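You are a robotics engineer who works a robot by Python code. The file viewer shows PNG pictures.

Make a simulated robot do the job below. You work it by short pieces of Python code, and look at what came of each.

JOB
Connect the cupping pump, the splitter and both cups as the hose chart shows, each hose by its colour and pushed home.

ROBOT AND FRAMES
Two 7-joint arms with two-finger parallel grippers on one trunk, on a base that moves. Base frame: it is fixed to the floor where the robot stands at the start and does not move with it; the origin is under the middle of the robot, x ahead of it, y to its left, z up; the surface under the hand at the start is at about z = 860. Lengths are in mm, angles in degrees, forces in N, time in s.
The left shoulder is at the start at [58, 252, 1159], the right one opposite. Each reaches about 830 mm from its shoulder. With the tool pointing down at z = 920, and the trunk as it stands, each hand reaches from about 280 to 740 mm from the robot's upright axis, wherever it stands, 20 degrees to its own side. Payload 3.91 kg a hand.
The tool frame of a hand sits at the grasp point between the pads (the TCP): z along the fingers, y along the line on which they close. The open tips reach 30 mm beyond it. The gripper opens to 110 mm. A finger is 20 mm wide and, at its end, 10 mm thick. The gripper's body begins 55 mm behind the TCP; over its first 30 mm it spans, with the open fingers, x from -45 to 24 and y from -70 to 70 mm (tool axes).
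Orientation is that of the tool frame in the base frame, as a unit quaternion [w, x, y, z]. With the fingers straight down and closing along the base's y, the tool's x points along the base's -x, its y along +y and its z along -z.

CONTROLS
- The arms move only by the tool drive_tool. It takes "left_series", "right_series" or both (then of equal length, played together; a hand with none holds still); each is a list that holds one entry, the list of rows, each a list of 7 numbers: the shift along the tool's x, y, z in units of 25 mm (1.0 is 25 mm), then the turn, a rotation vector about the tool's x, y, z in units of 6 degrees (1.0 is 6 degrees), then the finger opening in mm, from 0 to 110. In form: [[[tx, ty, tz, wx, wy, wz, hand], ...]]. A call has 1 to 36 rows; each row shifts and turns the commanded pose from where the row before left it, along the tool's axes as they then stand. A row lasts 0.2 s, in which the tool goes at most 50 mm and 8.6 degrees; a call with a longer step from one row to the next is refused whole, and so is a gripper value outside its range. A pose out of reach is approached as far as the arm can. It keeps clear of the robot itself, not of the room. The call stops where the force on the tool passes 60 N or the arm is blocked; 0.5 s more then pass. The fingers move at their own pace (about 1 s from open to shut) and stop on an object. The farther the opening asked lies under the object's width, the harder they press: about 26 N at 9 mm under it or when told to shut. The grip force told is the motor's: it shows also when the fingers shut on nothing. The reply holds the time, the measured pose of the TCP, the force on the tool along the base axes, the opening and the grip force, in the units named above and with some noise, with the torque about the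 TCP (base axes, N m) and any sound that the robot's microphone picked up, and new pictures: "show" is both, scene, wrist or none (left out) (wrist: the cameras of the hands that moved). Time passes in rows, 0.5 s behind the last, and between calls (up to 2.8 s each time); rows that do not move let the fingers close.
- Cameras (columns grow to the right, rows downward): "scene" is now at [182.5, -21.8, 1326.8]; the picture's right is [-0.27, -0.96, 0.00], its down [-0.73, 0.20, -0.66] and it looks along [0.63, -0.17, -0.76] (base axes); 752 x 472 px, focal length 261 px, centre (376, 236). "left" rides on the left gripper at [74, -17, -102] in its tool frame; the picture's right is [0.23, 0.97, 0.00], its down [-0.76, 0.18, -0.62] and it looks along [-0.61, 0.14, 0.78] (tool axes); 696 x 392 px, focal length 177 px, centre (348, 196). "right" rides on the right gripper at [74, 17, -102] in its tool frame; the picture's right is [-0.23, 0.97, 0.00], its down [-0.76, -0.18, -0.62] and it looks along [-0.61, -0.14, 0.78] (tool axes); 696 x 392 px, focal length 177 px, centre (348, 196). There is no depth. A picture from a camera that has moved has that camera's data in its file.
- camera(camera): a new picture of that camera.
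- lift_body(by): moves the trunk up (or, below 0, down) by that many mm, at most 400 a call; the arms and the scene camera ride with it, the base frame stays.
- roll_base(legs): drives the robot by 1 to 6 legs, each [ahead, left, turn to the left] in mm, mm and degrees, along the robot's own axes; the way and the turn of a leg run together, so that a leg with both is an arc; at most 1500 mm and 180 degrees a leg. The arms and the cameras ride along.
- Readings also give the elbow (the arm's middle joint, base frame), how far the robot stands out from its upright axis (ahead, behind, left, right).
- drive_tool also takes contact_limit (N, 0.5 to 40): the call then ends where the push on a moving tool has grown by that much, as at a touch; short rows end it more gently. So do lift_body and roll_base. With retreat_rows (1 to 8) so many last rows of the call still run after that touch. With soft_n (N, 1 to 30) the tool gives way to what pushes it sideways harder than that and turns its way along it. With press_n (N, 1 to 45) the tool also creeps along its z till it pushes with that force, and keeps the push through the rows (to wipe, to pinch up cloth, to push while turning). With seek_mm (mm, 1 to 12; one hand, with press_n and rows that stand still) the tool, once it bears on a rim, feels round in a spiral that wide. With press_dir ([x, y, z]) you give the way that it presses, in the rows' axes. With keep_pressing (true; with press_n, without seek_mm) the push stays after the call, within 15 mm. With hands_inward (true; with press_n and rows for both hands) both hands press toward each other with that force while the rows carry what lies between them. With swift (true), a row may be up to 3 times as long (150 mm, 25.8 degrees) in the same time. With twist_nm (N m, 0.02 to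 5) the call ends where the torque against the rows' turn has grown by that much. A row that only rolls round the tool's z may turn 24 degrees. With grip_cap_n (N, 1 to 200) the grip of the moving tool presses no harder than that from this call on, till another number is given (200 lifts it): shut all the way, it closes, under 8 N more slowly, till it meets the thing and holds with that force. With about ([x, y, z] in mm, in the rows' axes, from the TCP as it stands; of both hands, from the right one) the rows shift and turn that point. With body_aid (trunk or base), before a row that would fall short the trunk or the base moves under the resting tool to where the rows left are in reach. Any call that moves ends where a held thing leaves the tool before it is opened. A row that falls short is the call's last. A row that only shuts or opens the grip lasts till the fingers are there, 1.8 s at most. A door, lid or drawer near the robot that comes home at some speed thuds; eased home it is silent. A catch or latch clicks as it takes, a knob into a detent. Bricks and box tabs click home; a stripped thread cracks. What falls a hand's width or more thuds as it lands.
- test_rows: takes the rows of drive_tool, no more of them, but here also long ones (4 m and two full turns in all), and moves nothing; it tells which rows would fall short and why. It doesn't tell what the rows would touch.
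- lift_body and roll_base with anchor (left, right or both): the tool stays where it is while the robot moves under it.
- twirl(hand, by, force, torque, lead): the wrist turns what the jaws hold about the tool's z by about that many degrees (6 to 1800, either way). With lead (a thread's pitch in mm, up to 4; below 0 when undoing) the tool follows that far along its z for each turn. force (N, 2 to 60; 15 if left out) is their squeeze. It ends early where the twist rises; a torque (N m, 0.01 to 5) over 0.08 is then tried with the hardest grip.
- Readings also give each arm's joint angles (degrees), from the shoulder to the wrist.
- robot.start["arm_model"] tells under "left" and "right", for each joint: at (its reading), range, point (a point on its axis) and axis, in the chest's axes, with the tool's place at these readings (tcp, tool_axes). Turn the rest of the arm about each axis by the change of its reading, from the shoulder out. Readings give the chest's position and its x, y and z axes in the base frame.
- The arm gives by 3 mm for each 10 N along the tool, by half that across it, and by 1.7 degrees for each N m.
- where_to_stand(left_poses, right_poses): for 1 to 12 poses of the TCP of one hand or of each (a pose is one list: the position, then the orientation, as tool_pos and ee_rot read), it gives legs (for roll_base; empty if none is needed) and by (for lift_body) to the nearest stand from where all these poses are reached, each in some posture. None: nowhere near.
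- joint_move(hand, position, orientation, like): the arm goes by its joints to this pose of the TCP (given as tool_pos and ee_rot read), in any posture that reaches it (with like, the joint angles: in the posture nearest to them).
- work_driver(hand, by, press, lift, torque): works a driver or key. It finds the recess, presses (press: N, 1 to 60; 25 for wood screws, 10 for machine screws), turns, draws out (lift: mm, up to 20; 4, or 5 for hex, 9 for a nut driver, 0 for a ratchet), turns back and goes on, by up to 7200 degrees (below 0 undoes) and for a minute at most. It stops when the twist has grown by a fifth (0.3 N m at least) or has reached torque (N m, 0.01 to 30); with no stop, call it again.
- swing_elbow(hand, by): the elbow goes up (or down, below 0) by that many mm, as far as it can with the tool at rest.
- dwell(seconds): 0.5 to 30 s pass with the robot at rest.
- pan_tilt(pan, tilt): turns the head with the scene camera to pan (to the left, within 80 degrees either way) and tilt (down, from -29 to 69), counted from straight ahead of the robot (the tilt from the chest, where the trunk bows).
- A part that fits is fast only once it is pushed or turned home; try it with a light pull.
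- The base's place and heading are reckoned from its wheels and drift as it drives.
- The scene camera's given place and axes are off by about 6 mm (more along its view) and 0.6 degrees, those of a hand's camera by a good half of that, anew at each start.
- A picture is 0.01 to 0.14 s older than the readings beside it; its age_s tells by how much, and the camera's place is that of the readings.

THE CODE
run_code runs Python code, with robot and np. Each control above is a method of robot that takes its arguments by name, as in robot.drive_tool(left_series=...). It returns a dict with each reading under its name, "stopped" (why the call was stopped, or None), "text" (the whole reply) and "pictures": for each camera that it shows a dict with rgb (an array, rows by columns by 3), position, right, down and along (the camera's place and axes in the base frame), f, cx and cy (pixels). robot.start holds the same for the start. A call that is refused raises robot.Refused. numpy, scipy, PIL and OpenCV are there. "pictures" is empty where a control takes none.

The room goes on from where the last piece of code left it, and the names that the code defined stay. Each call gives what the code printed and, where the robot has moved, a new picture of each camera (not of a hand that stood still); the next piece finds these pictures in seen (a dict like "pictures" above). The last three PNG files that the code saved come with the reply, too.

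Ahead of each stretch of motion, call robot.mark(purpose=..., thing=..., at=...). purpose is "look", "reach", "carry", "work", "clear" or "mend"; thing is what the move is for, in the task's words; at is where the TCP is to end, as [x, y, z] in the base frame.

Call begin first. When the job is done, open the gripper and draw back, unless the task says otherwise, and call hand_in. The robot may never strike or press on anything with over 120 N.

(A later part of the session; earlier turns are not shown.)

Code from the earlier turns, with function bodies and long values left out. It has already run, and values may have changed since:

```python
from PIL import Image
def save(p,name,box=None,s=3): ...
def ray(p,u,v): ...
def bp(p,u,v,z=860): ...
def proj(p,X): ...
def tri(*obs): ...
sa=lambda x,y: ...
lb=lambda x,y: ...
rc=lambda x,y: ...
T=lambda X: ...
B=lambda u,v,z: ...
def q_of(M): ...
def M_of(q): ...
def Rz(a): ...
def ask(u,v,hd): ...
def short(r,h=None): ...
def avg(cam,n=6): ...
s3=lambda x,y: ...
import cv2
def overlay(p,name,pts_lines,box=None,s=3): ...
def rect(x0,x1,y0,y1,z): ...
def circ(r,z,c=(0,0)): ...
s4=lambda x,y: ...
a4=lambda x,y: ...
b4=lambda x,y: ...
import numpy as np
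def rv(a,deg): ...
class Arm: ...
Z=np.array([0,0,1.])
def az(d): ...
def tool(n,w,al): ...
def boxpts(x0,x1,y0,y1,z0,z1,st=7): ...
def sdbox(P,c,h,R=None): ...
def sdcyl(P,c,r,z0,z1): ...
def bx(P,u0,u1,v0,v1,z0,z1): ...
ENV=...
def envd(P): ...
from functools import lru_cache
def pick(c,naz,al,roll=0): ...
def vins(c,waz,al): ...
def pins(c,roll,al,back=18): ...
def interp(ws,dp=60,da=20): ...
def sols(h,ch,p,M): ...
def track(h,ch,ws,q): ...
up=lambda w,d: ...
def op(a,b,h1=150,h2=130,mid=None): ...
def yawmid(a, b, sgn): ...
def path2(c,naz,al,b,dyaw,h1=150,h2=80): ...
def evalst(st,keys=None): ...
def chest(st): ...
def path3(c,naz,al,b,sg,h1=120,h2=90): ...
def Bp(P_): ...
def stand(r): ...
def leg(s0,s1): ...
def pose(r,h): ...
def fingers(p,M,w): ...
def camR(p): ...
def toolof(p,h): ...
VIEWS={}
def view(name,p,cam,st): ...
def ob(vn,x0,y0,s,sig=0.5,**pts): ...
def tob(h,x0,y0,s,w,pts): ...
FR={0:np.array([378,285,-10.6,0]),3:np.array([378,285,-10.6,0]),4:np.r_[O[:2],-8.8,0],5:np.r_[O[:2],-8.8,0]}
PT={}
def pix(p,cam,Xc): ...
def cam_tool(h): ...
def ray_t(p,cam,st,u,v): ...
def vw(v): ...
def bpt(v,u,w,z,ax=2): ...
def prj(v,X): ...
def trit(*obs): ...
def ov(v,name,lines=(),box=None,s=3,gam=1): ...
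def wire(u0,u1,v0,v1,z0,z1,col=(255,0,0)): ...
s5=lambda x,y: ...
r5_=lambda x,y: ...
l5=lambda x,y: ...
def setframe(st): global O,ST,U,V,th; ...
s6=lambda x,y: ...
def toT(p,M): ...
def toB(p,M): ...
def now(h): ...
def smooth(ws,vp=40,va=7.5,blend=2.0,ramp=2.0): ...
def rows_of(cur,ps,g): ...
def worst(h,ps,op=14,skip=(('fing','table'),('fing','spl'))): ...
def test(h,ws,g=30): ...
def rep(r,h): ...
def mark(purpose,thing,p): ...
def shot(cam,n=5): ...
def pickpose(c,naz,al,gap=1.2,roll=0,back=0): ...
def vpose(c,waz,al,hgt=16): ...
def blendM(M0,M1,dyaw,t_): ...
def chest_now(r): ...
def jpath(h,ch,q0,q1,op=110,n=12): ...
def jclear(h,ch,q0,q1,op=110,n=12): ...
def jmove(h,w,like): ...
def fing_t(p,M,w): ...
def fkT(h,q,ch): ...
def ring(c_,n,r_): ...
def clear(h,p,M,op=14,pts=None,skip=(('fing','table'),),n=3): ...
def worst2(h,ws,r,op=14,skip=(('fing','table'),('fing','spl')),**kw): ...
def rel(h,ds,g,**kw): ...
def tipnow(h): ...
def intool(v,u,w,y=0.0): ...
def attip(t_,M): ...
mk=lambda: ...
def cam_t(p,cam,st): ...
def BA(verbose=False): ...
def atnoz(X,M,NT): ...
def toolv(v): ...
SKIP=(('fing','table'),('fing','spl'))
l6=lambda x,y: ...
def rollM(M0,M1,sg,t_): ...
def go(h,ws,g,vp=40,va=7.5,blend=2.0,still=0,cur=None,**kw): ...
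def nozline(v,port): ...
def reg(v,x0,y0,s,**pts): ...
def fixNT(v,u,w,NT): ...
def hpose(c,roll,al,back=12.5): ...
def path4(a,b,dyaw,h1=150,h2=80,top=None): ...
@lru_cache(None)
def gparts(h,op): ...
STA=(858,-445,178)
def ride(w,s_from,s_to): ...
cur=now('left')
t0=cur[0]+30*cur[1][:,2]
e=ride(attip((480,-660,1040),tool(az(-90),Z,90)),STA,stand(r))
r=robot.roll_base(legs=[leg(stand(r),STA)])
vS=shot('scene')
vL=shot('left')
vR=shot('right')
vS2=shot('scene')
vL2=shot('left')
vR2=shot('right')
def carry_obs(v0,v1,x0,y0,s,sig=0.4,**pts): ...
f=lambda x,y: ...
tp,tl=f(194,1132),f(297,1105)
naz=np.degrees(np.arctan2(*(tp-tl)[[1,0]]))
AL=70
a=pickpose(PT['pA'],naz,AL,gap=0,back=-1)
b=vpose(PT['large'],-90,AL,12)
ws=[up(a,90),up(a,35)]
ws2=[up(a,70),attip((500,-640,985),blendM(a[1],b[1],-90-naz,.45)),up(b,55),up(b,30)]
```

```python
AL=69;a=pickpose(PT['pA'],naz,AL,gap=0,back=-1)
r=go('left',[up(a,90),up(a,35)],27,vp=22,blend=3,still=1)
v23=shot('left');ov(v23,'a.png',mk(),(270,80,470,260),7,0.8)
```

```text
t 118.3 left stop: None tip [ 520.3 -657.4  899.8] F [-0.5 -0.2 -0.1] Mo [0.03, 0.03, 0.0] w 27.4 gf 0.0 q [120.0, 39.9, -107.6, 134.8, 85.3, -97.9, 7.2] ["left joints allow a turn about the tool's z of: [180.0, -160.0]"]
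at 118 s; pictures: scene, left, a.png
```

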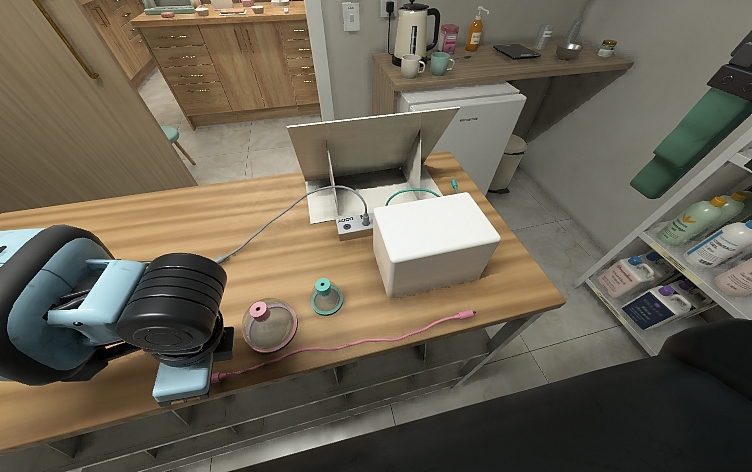

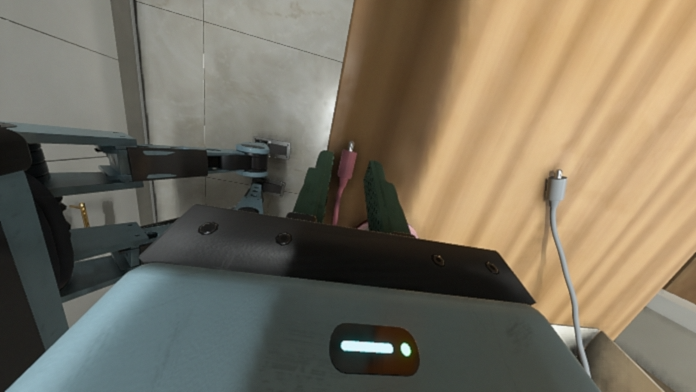

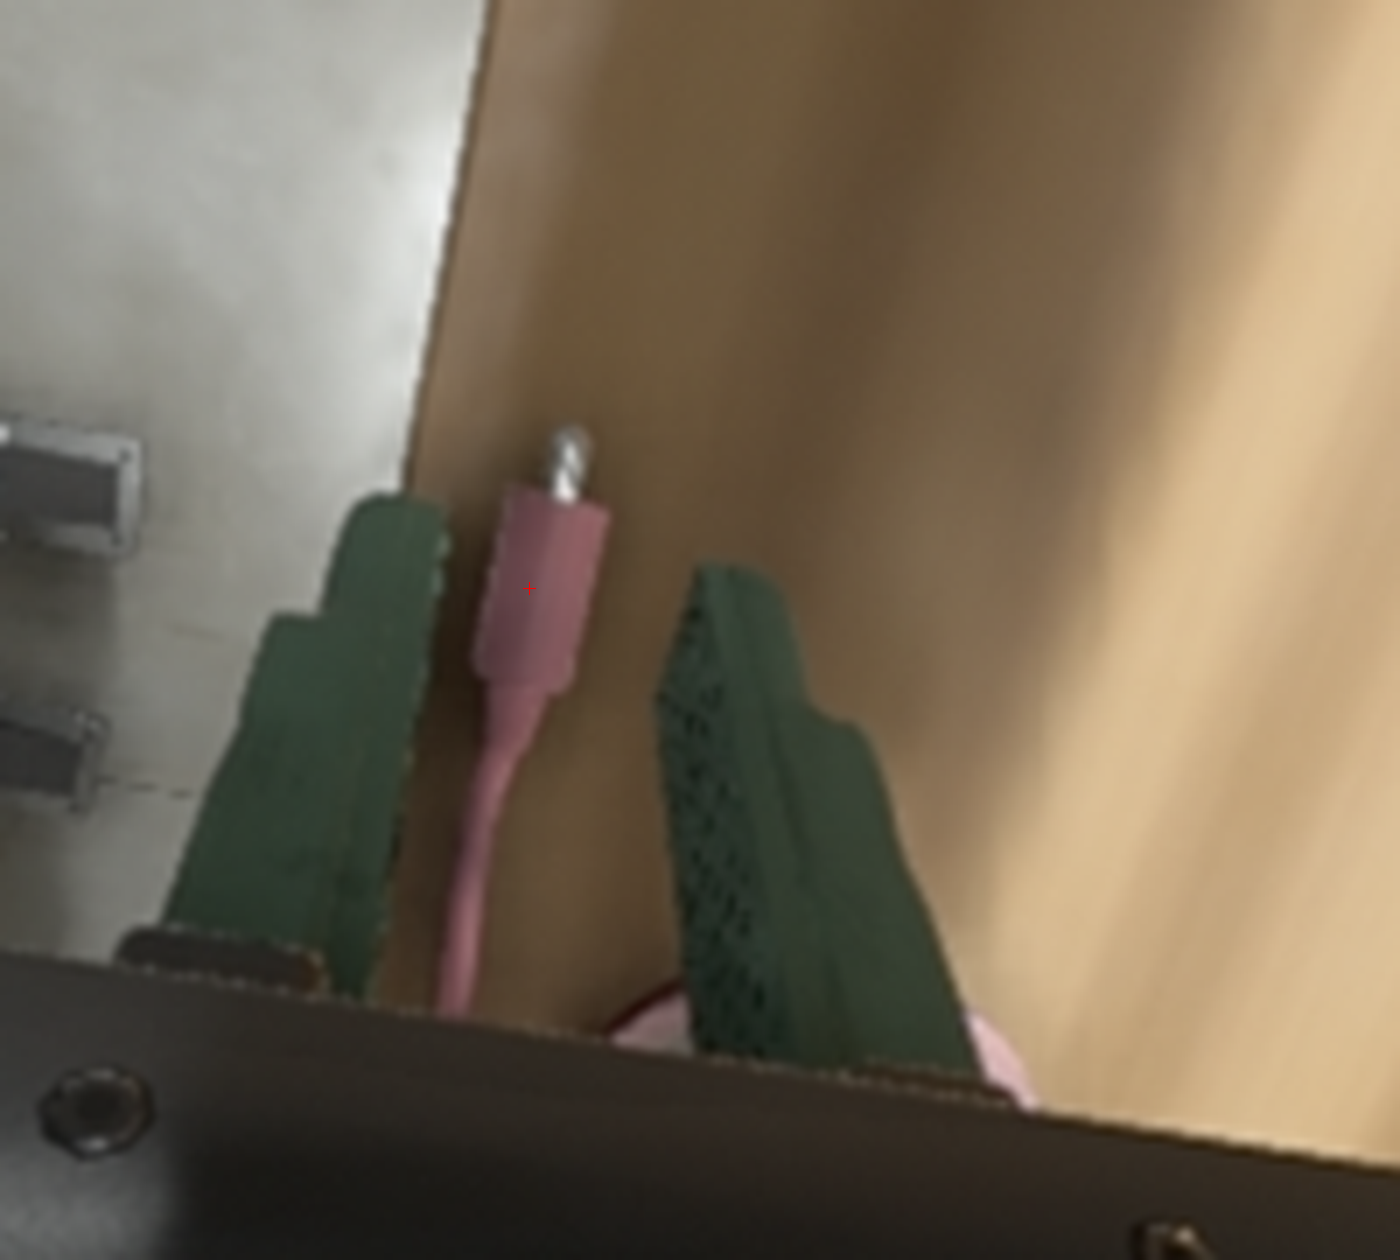

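```python
def grab(h,v,x0,y0,s,front,back_,tip,al,fw):
    f=lambda xy:bpt(v,x0+xy[0]/s,y0+xy[1]/s,867)
    fr,bk,tp=f(front),f(back_),f(tip);naz=np.degrees(np.arctan2(*(tp-bk)[[1,0]]));print(fr,bk,tp,naz,'len',np.linalg.norm(fr-bk))
    a=pickpose((fr+bk)/2,naz,al,gap=0,back=-fw)
    r_=go(h,[up(a,2.5)],27,vp=12,blend=2,cur=toolv(v))
    r_=rel(h,[(0,0,-1.5)]+[(0,0,-0.8)]*7,27,contact_limit=3)
    print(tipnow(h),'expected z',860+10*np.cos(np.radians(al)))
    r_=rel(h,[(0,0,0)],0)
    return r_,a,naz
r,a,naz=grab('left',v23,270,80,7,(557,500),(521,680),(572,424),AL,0.7)
v24=shot('left');ov(v24,'a.png',[],(310,110,400,220),10,0.8)
```

```text
[ 519.12 -668.5   867.  ] [ 518.65 -642.87  867.  ] [ 519.33 -678.68  867.  ] -88.9135365195431 len 25.626037470727447
t 119.6 left stop: None tip [ 520.6 -657.1  866.9] F [-0.3  0.1  0.6] Mo [0.0, -0.04, 0.03] w 27.4 gf 0.1 q [116.0, 38.9, -110.0, 132.6, 80.6, -96.2, 7.5] ["left joints allow a turn about the tool's z of: [180.0, -170.0]"]
t 121.4 left stop: stopped in row 6 (left hand): the force on the tool changed by as much as was asked; the commanded pose now lies on the row's line, as far along as the tool got tip [ 520.2 -656.1  863.5] F [-0.6  0.3  0.1] Mo [-0.01, 0.02, 0.02] w 27.4 gf 0.1 q [115.6, 38.8, -110.2, 132.4, 80.1, -96.0, 7.6] ["left joints allow a turn about the tool's z of: [180.0, -170.0]", "stopped in row 6 (left hand): the force on the tool changed by as much as was asked; the commanded pose now lies on the row's line, as far along as the tool got"]
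[ 520.18 -656.89  864.43] expected z 863.583679495453
t 121.9 left stop: None tip [ 521.3 -655.1  864.3] F [-0.1  0.7  0.1] Mo [-0.01, 0.02, 0.01] w 12.6 gf 26.0 q [115.6, 38.6, -110.2, 132.4, 80.2, -96.0, 7.7] ["left joints allow a turn about the tool's z of: [180.0, -170.0]"]
at 122 s; pictures: scene, left, a.png
```

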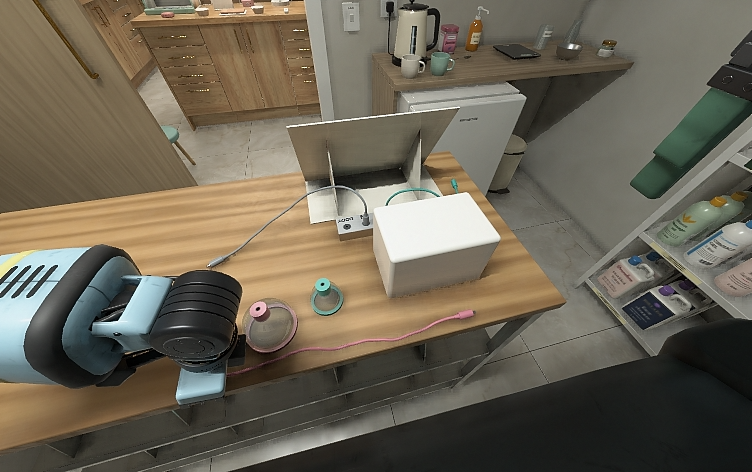

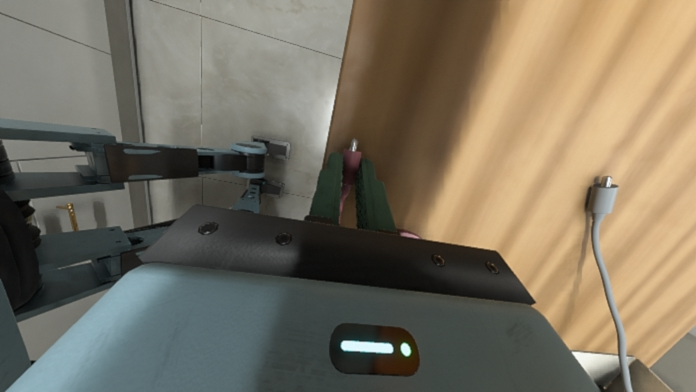

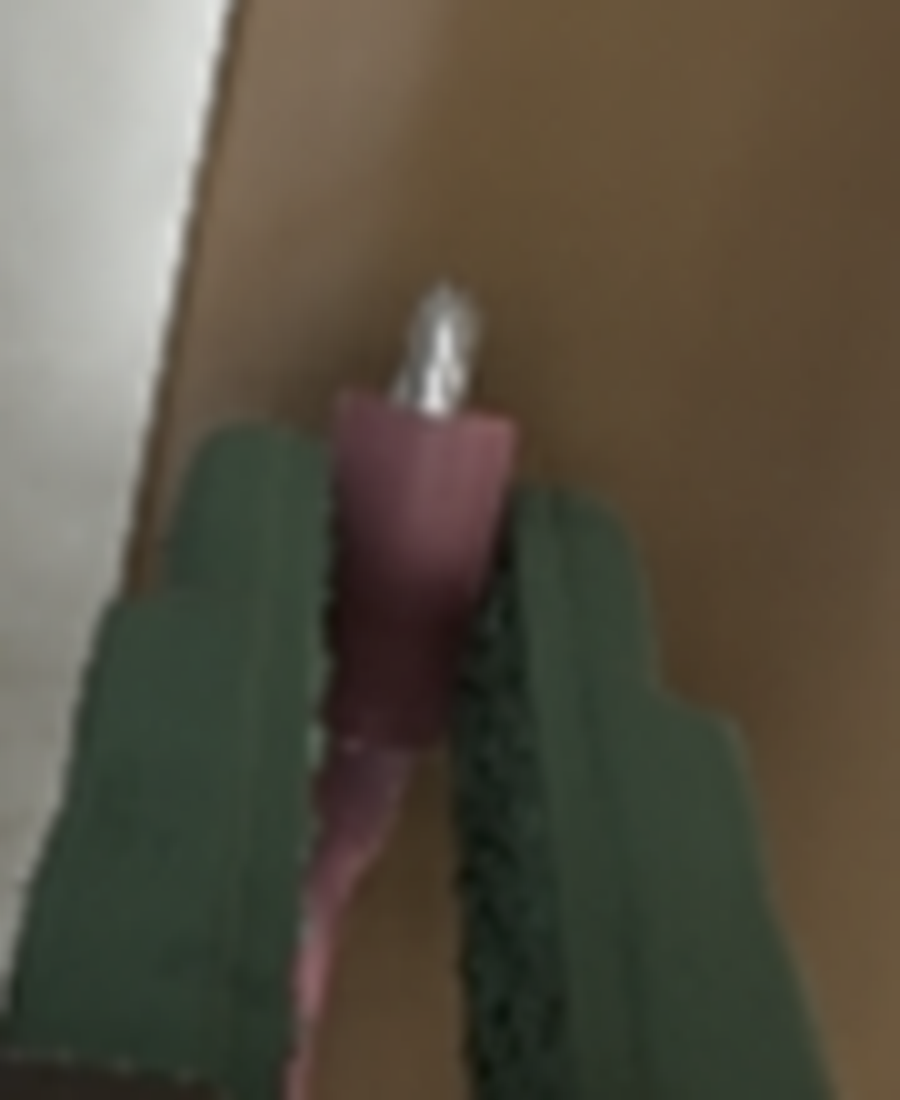

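```python
def getNT(v,u,w,naz):
    c=toolv(v);tipz=(c[0]+30*c[1][:,2])[2];low=tipz-10*c[1][2,0]
    tp=bpt(v,u,w,low+6.9);ND=c[1].T@az(naz);ND[1]=0;ND/=np.linalg.norm(ND);return c[1].T@(tp-c[0]),ND
NT,ND=getNT(v24,310+45.1,110+28.2,naz);print(NT,ND)
MB=tool(-Z,az(-92),np.degrees(np.arctan2(ND[0],ND[2])));b=atnoz(PT['large']-9.5*Z,MB,NT)
ws2=[up(a,60),attip((524,-635,975),blendM(a[1],MB,-3,.4)),attip((522,-605,1005),blendM(a[1],MB,-3,.92)),attip((470,-570,1012),MB),up(b,50)]
print(worst2('left',ws2+[b],r,skip=SKIP+(('fing','large'),)))
mark("carry","pink hose to the large cup",b[0])
r=go('left',ws2,0,vp=16,va=6.5,blend=3,still=1)
v25=shot('left');vs=shot('scene')
ov(v25,'a.png',mk()+nozline(v25,PT['large']),(270,30,450,210),7.5,0.8);ov(vs,'b.png',[],(120,160,520,420),4)
```

```text
[22.3  -0.53 35.03] [0.93 0.   0.36]
(18, [(27, 'back', 'large', 0), (31, 'body', 'large', 0), (42, 'cam', 'table', 17), (57, 'neck', 'large', 0), (78, 'back', 'table', 0)], [95.0, 68.0, -91.0, 119.0, 146.0, -37.0, -84.0])
t 127.2 left stop: None tip [ 454.7 -557.9 1001.9] F [-0.1  0.7  0.2] Mo [0.0, -0.01, 0.05] w 12.5 gf 25.8 q [100.7, 69.8, -88.7, 122.2, 144.6, -38.5, -74.2] ["left joints allow a turn about the tool's z of: [110.0, -260.0]"]
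at 128 s; pictures: scene, left, a.png, b.png
```

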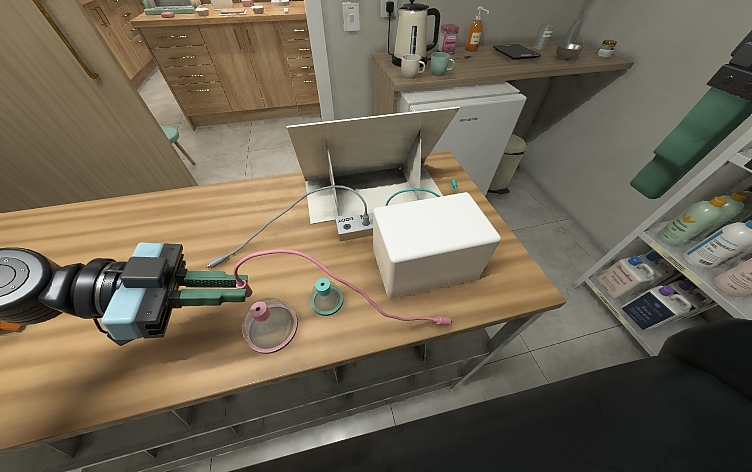

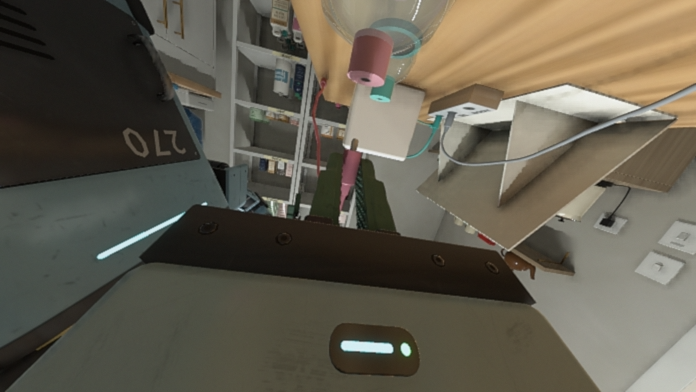

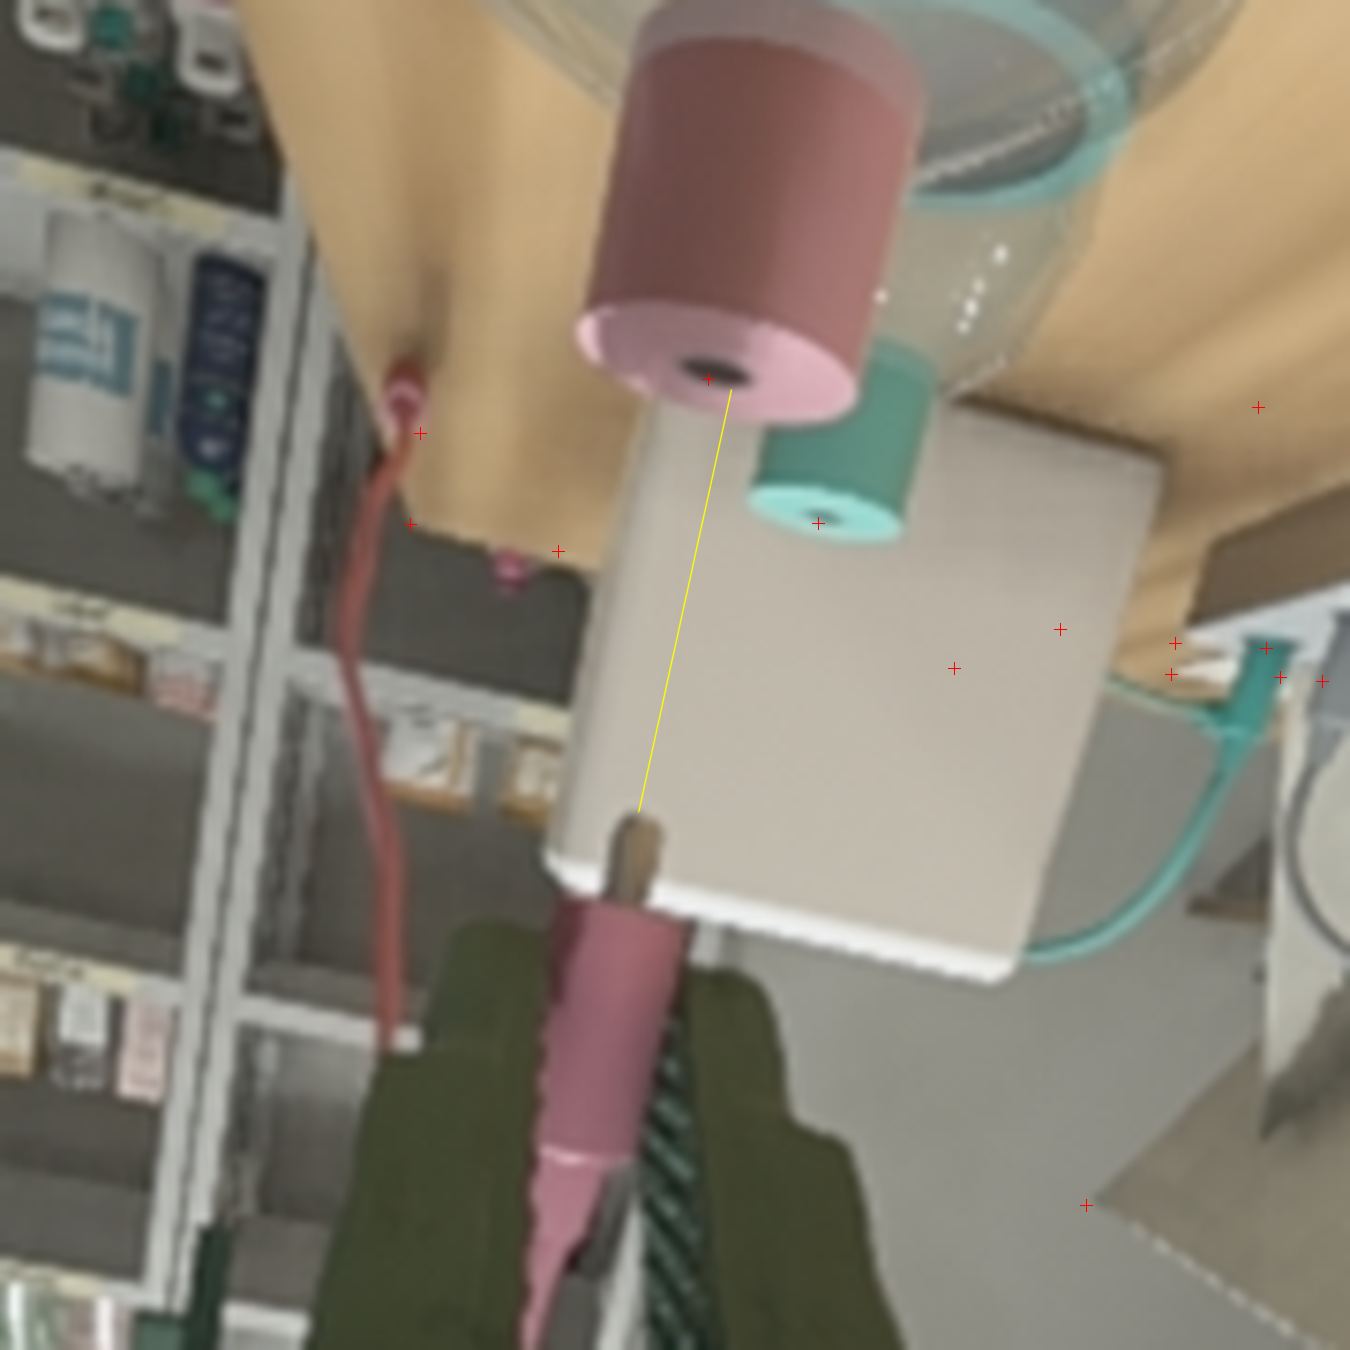

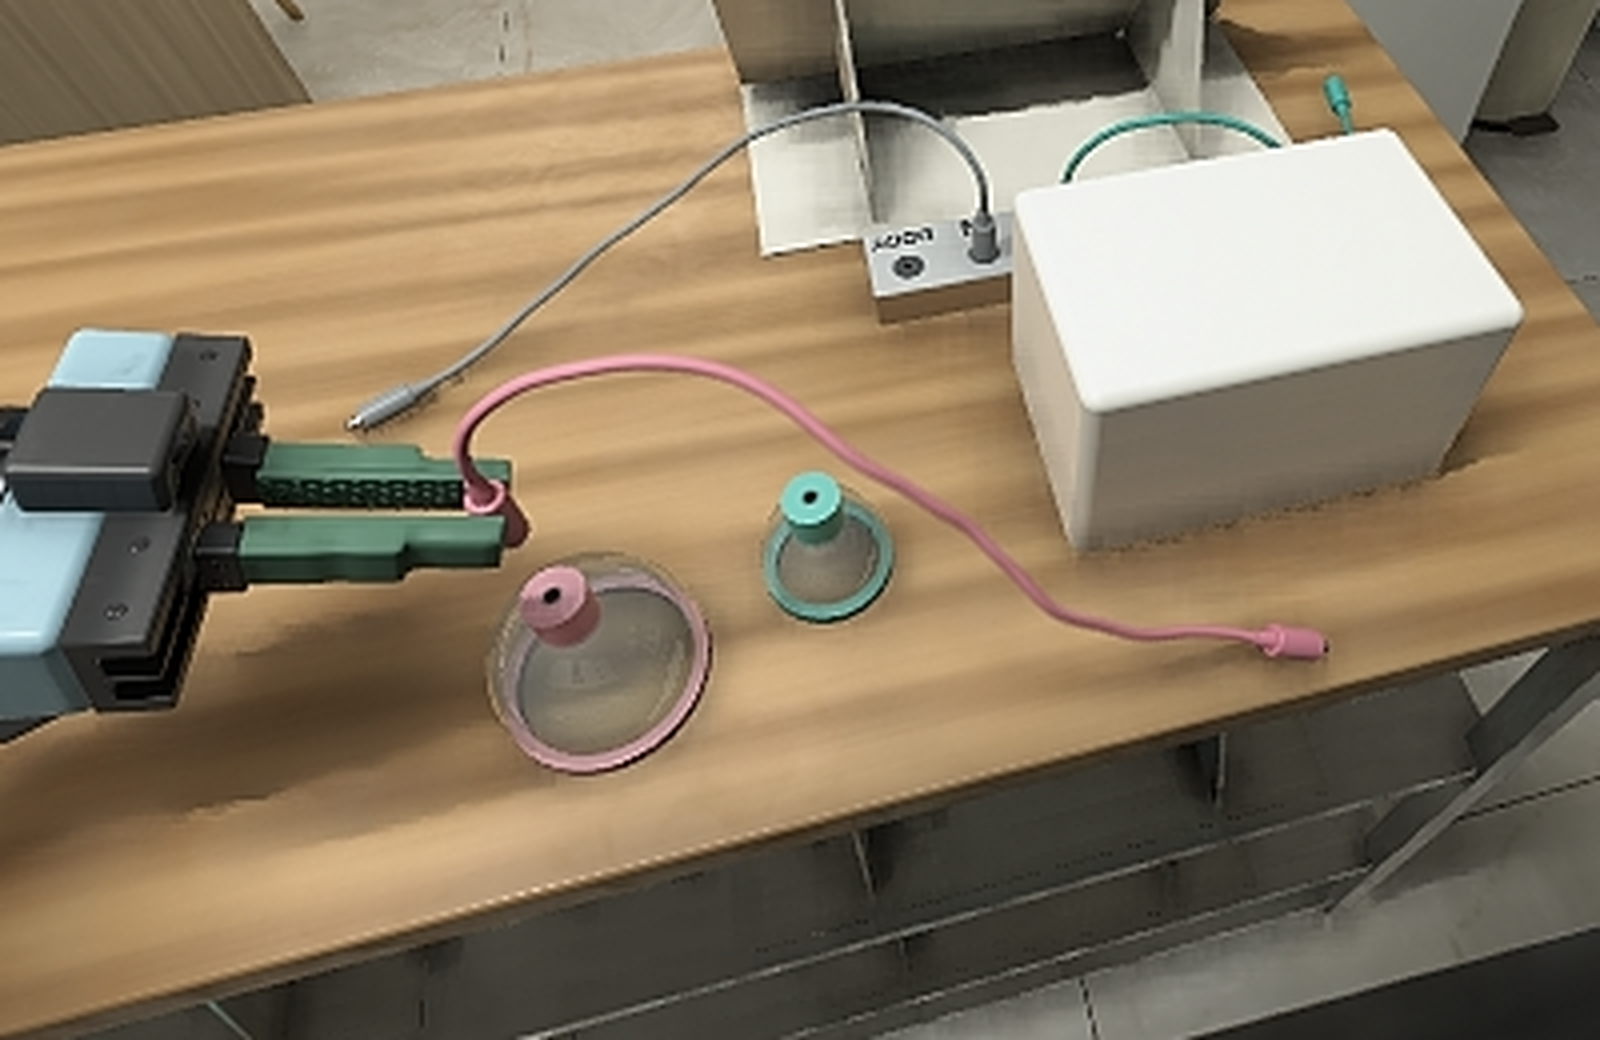

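```python
ob(v25,270,30,7.5,0.3,large=(717,372),small=(826,517),t10=(412,524),FACE=(1272,642),cTL=(1093,1198));BA()
f=lambda x,y,z=867:bpt(vs,120+x/4,160+y/4,z)
print('pB',f(1300,643),'tail',f(1255,636),'hose',f(1140,636,863),'edge',f(1320,693,860),f(1000,769,860),f(1590,623,860))
c=toolv(v25);print(PT['large']-(c[0]+c[1]@NT),PT['large'],PT['small'])
```

```text
cost 92.8 n 279 FING [ 1.19 30.19] TZ [860.18] {'scene': [-1.8, -4.99, -6.69, 0.41, 0.39, 0.15], 'left': [0.07, 0.6, 6.58, -0.07, -0.5, 0.09], 'right': [4.59, -0.08, 8.06, -0.31, -0.15, -0.25]} {'R0': {'t00': [0.9, 0.4]}, 'S4': {'s2': [0.1, -1.2], 's4': [-0.8, -0.8]}, 'R4': {'t10': [-0.8, 0.6]}}
pB [ 522.36 -253.04  867.  ] tail [ 514.24 -271.92  867.  ] hose [ 499.92 -322.74  863.  ] edge [ 543.86 -251.19  860.  ] [ 540.87 -399.41  860.  ] [ 544.06 -112.85  860.  ]
[  1.62  -0.85 -38.98] [ 455.79 -562.8   939.36] [ 425.83 -458.6   923.37]
at 128 s; pictures: none, as the robot has not moved
```

```python
r=go('left',[atnoz(PT['large']+6*Z,MB,NT)],0,vp=9,blend=2,still=1,cur=toolv(v25))
v26=shot('left');vs=shot('scene')
ov(v26,'a.png',mk()+nozline(v26,PT['large']),(300,80,440,200),10,0.8);ov(vs,'b.png',[],(200,230,500,380),5)
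```

```text
t 129.5 left stop: None tip [ 456.  -560.6  968.9] F [ 0.8  0.  -0.8] Mo [-0.01, 0.0, -0.02] w 12.5 gf 25.5 q [95.4, 69.1, -88.5, 120.5, 144.6, -37.7, -80.0] ["left joints allow a turn about the tool's z of: [100.0, -270.0]"]
at 130 s; pictures: scene, left, a.png, b.png
```

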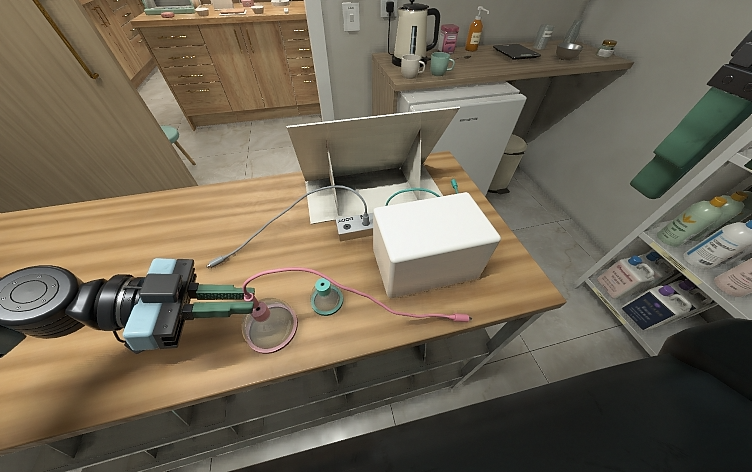

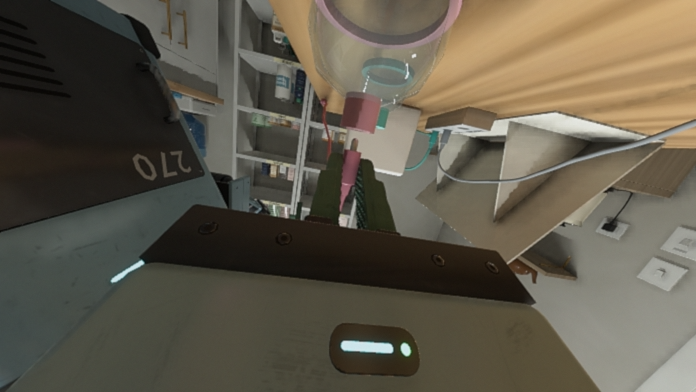

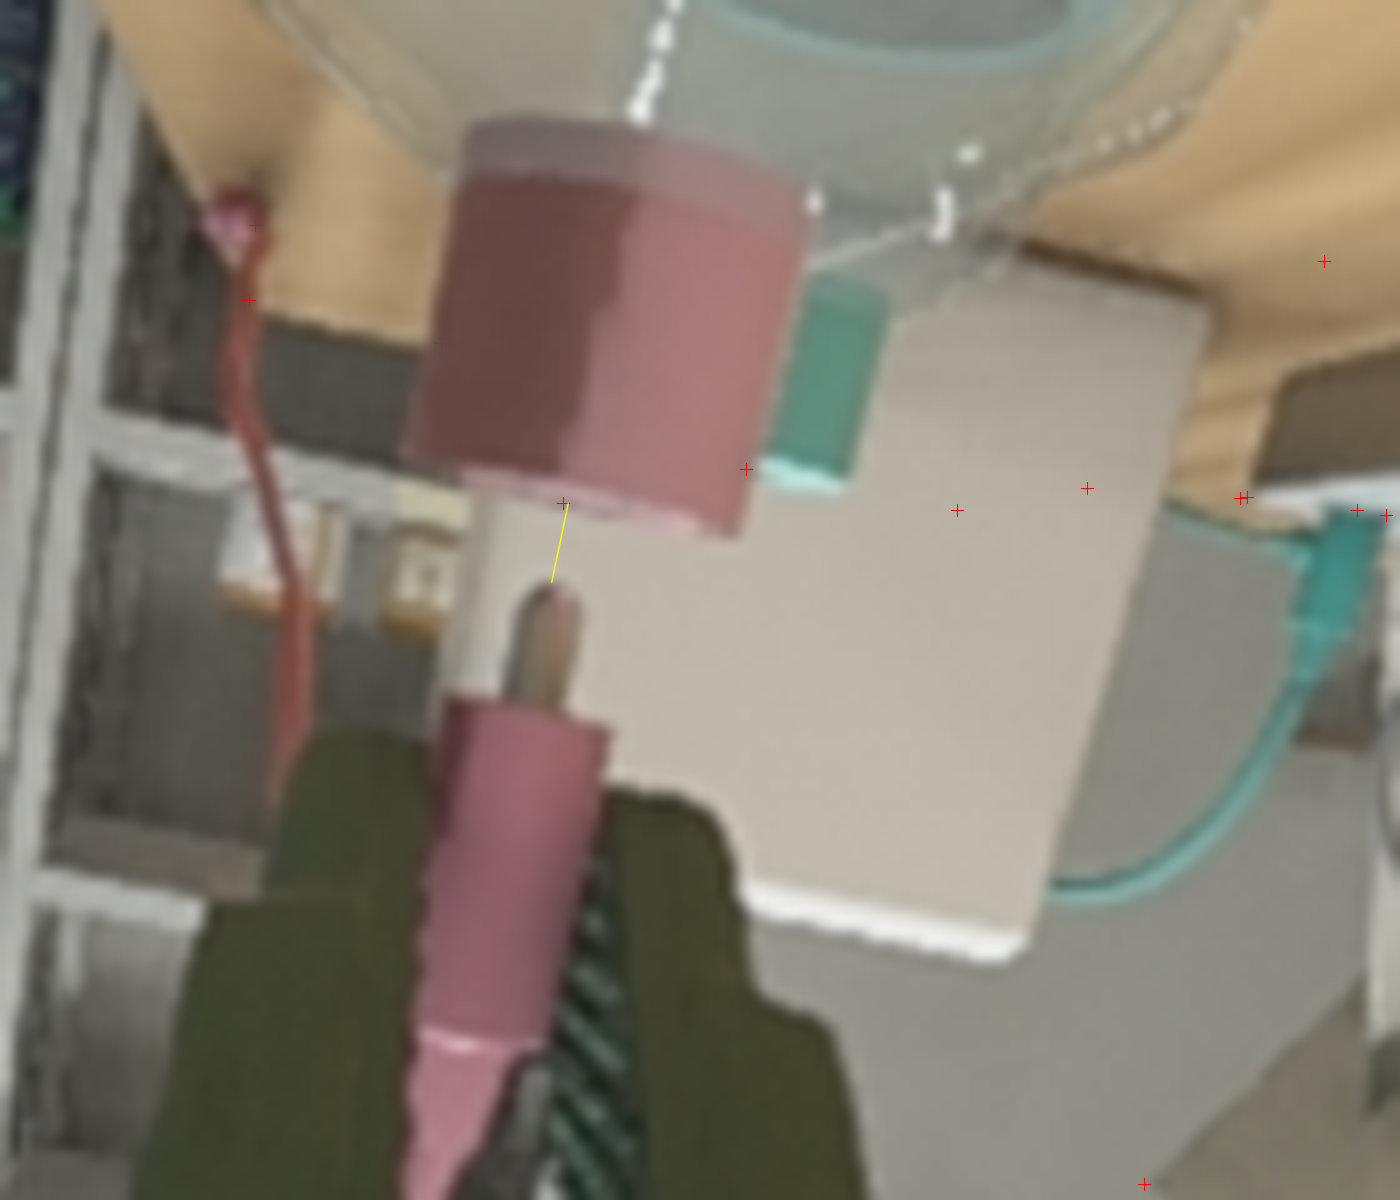

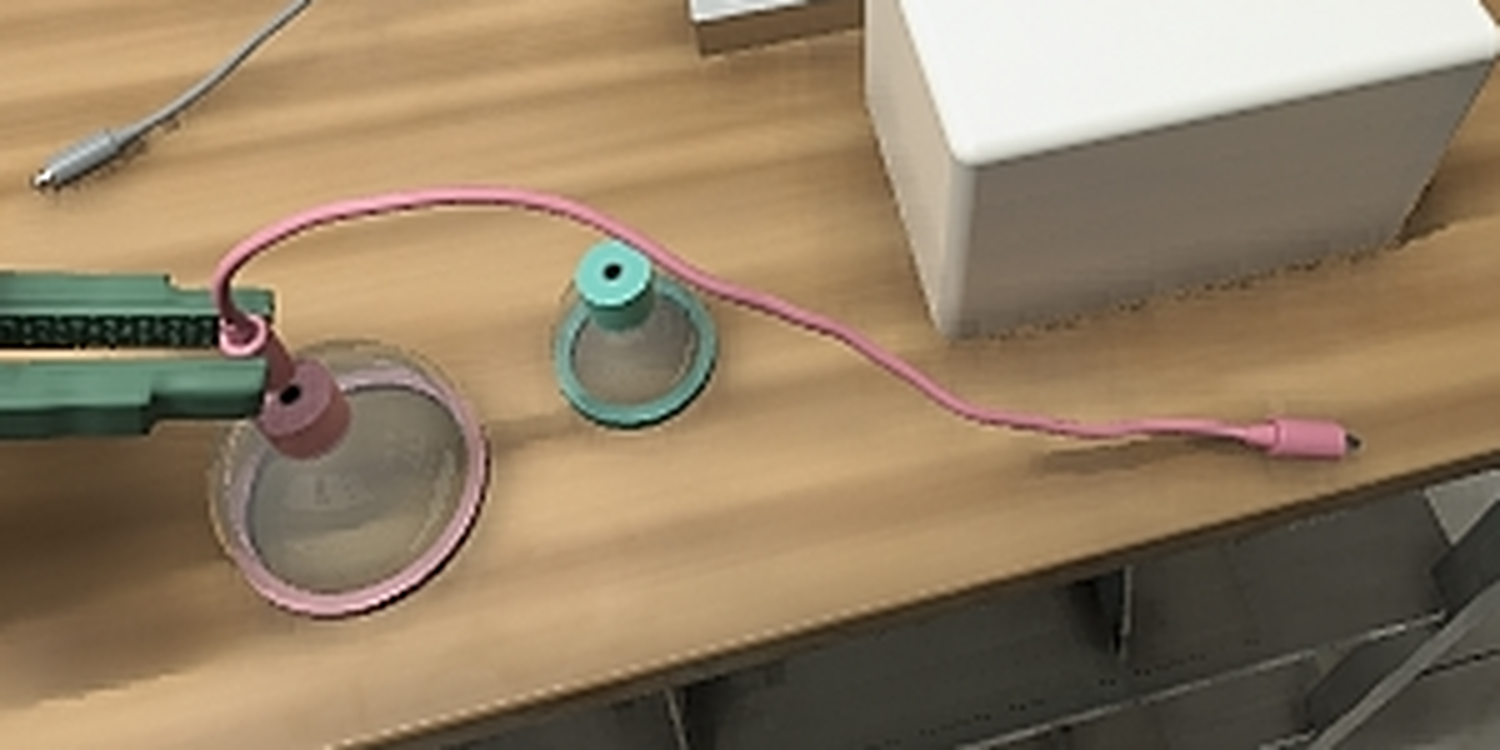

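```python
reg(v26,300,80,10,large=(571.5,498.5),FACE=(1359,508))
c=toolv(v26);d=PT['large']-(c[0]+c[1]@NT);print('offset',d,c[1]@ND)
mark("work","pink hose into the large cup",b[0])
n=int(round((-d[2]-4+9.7+4.8)/1.2))
r=rel('left',[(d[0]*.4,d[1]*.3,-2)]*2+[(0,0,-1.2)]*n+[(0,0,0)]*2,0,contact_limit=15)
v27=shot('left');vs=shot('scene');c=now('left');print(c[0]+c[1]@NT-PT['large'],c[1]@ND)
ov(v27,'a.png',[],(290,20,440,200),7,0.8);ov(vs,'b.png',[],(200,230,500,380),5)
```

```text
reg [ 0.48 -0.06  0.39] [-0.3  0.1  0.1  0.2]
offset [-0.21  0.95 -6.17] [-0. -0. -1.]
t 133.3 left stop: None tip [ 457.2 -559.   953. ] F [ 1.8 -1.9 13.3] Mo [0.23, -0.17, -0.06] w 12.5 gf 25.4 q [93.7, 68.2, -89.9, 118.7, 147.1, -37.3, -85.0] ["left joints allow a turn about the tool's z of: [100.0, -270.0]", 'heard: snap']
[ 0.91 -0.21 -8.58] [-0.    0.01 -1.  ]
at 133 s; pictures: scene, left, a.png, b.png
```

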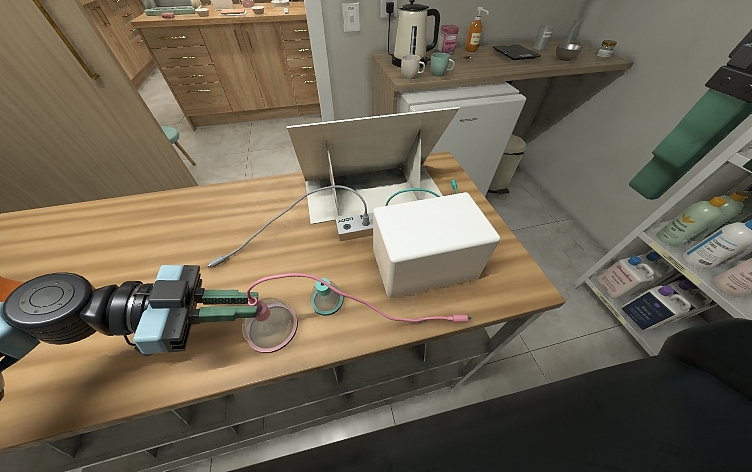

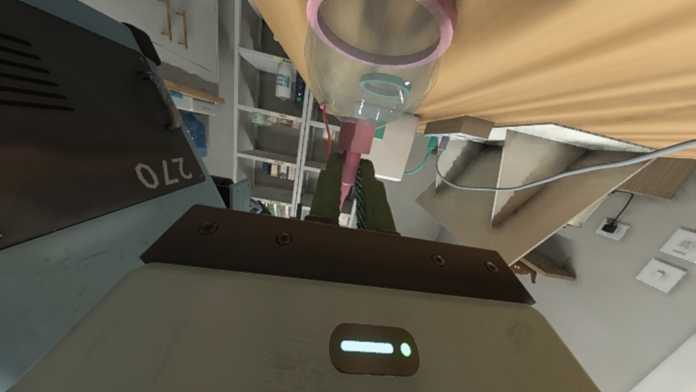

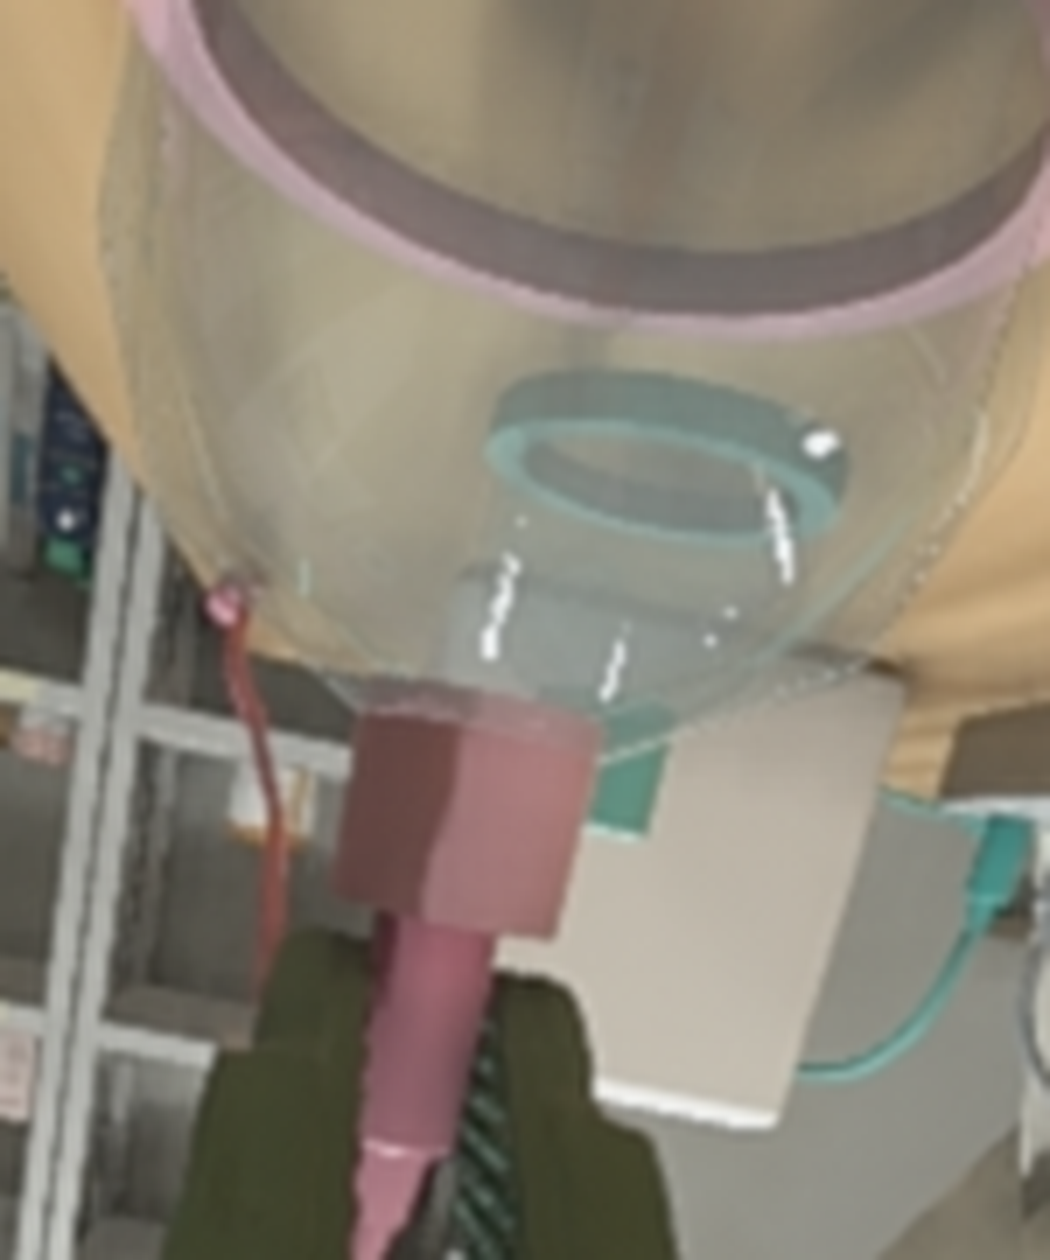

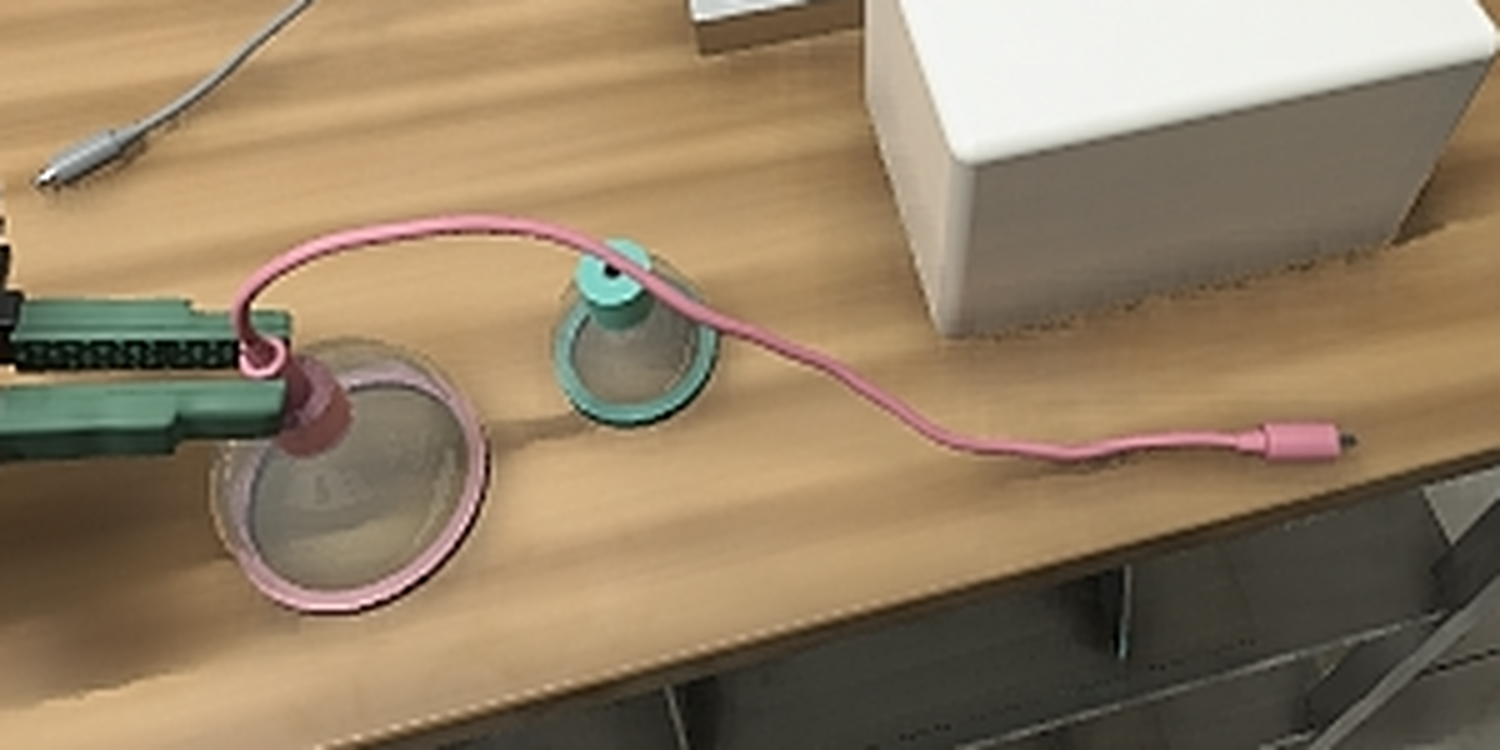

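```python
r=rel('left',[(0,0,2.4)]*2+[(0,0,1)]*2+[(0,0,0)]*3,0)
v28=shot('left');vs=shot('scene');c=now('left');print(c[0]+c[1]@NT-PT['large'],c[1]@ND)
Image.fromarray(np.hstack([ov(v,None,[],(320,100,400,190),9,0.8) for v in(v27,v28)])).save('a.png')
f=lambda x,y,z=867:bpt(vs,200+x/5,230+y/5,z)
pB=f(1302,441);pz=np.degrees(np.arctan2(*(f(1355,441)-f(1240,441))[[1,0]]));print(pB,pz,f(1070,453,863),f(960,445,875))
```

```text
t 134.8 left stop: None tip [ 454.9 -559.9  955.1] F [-0.6  0.7 -1.7] Mo [-0.05, 0.0, 0.0] w 12.5 gf 26.0 q [94.5, 68.3, -90.0, 119.0, 146.0, -37.3, -83.5] ["left joints allow a turn about the tool's z of: [100.0, -270.0]"]
[-0.11  0.03 -8.9 ] [-0.01  0.   -1.  ]
[ 524.62 -223.06  867.  ] 76.08718846661415 [ 506.77 -307.31  863.  ] [ 498.67 -348.19  875.  ]
at 135 s; pictures: scene, a.png
```

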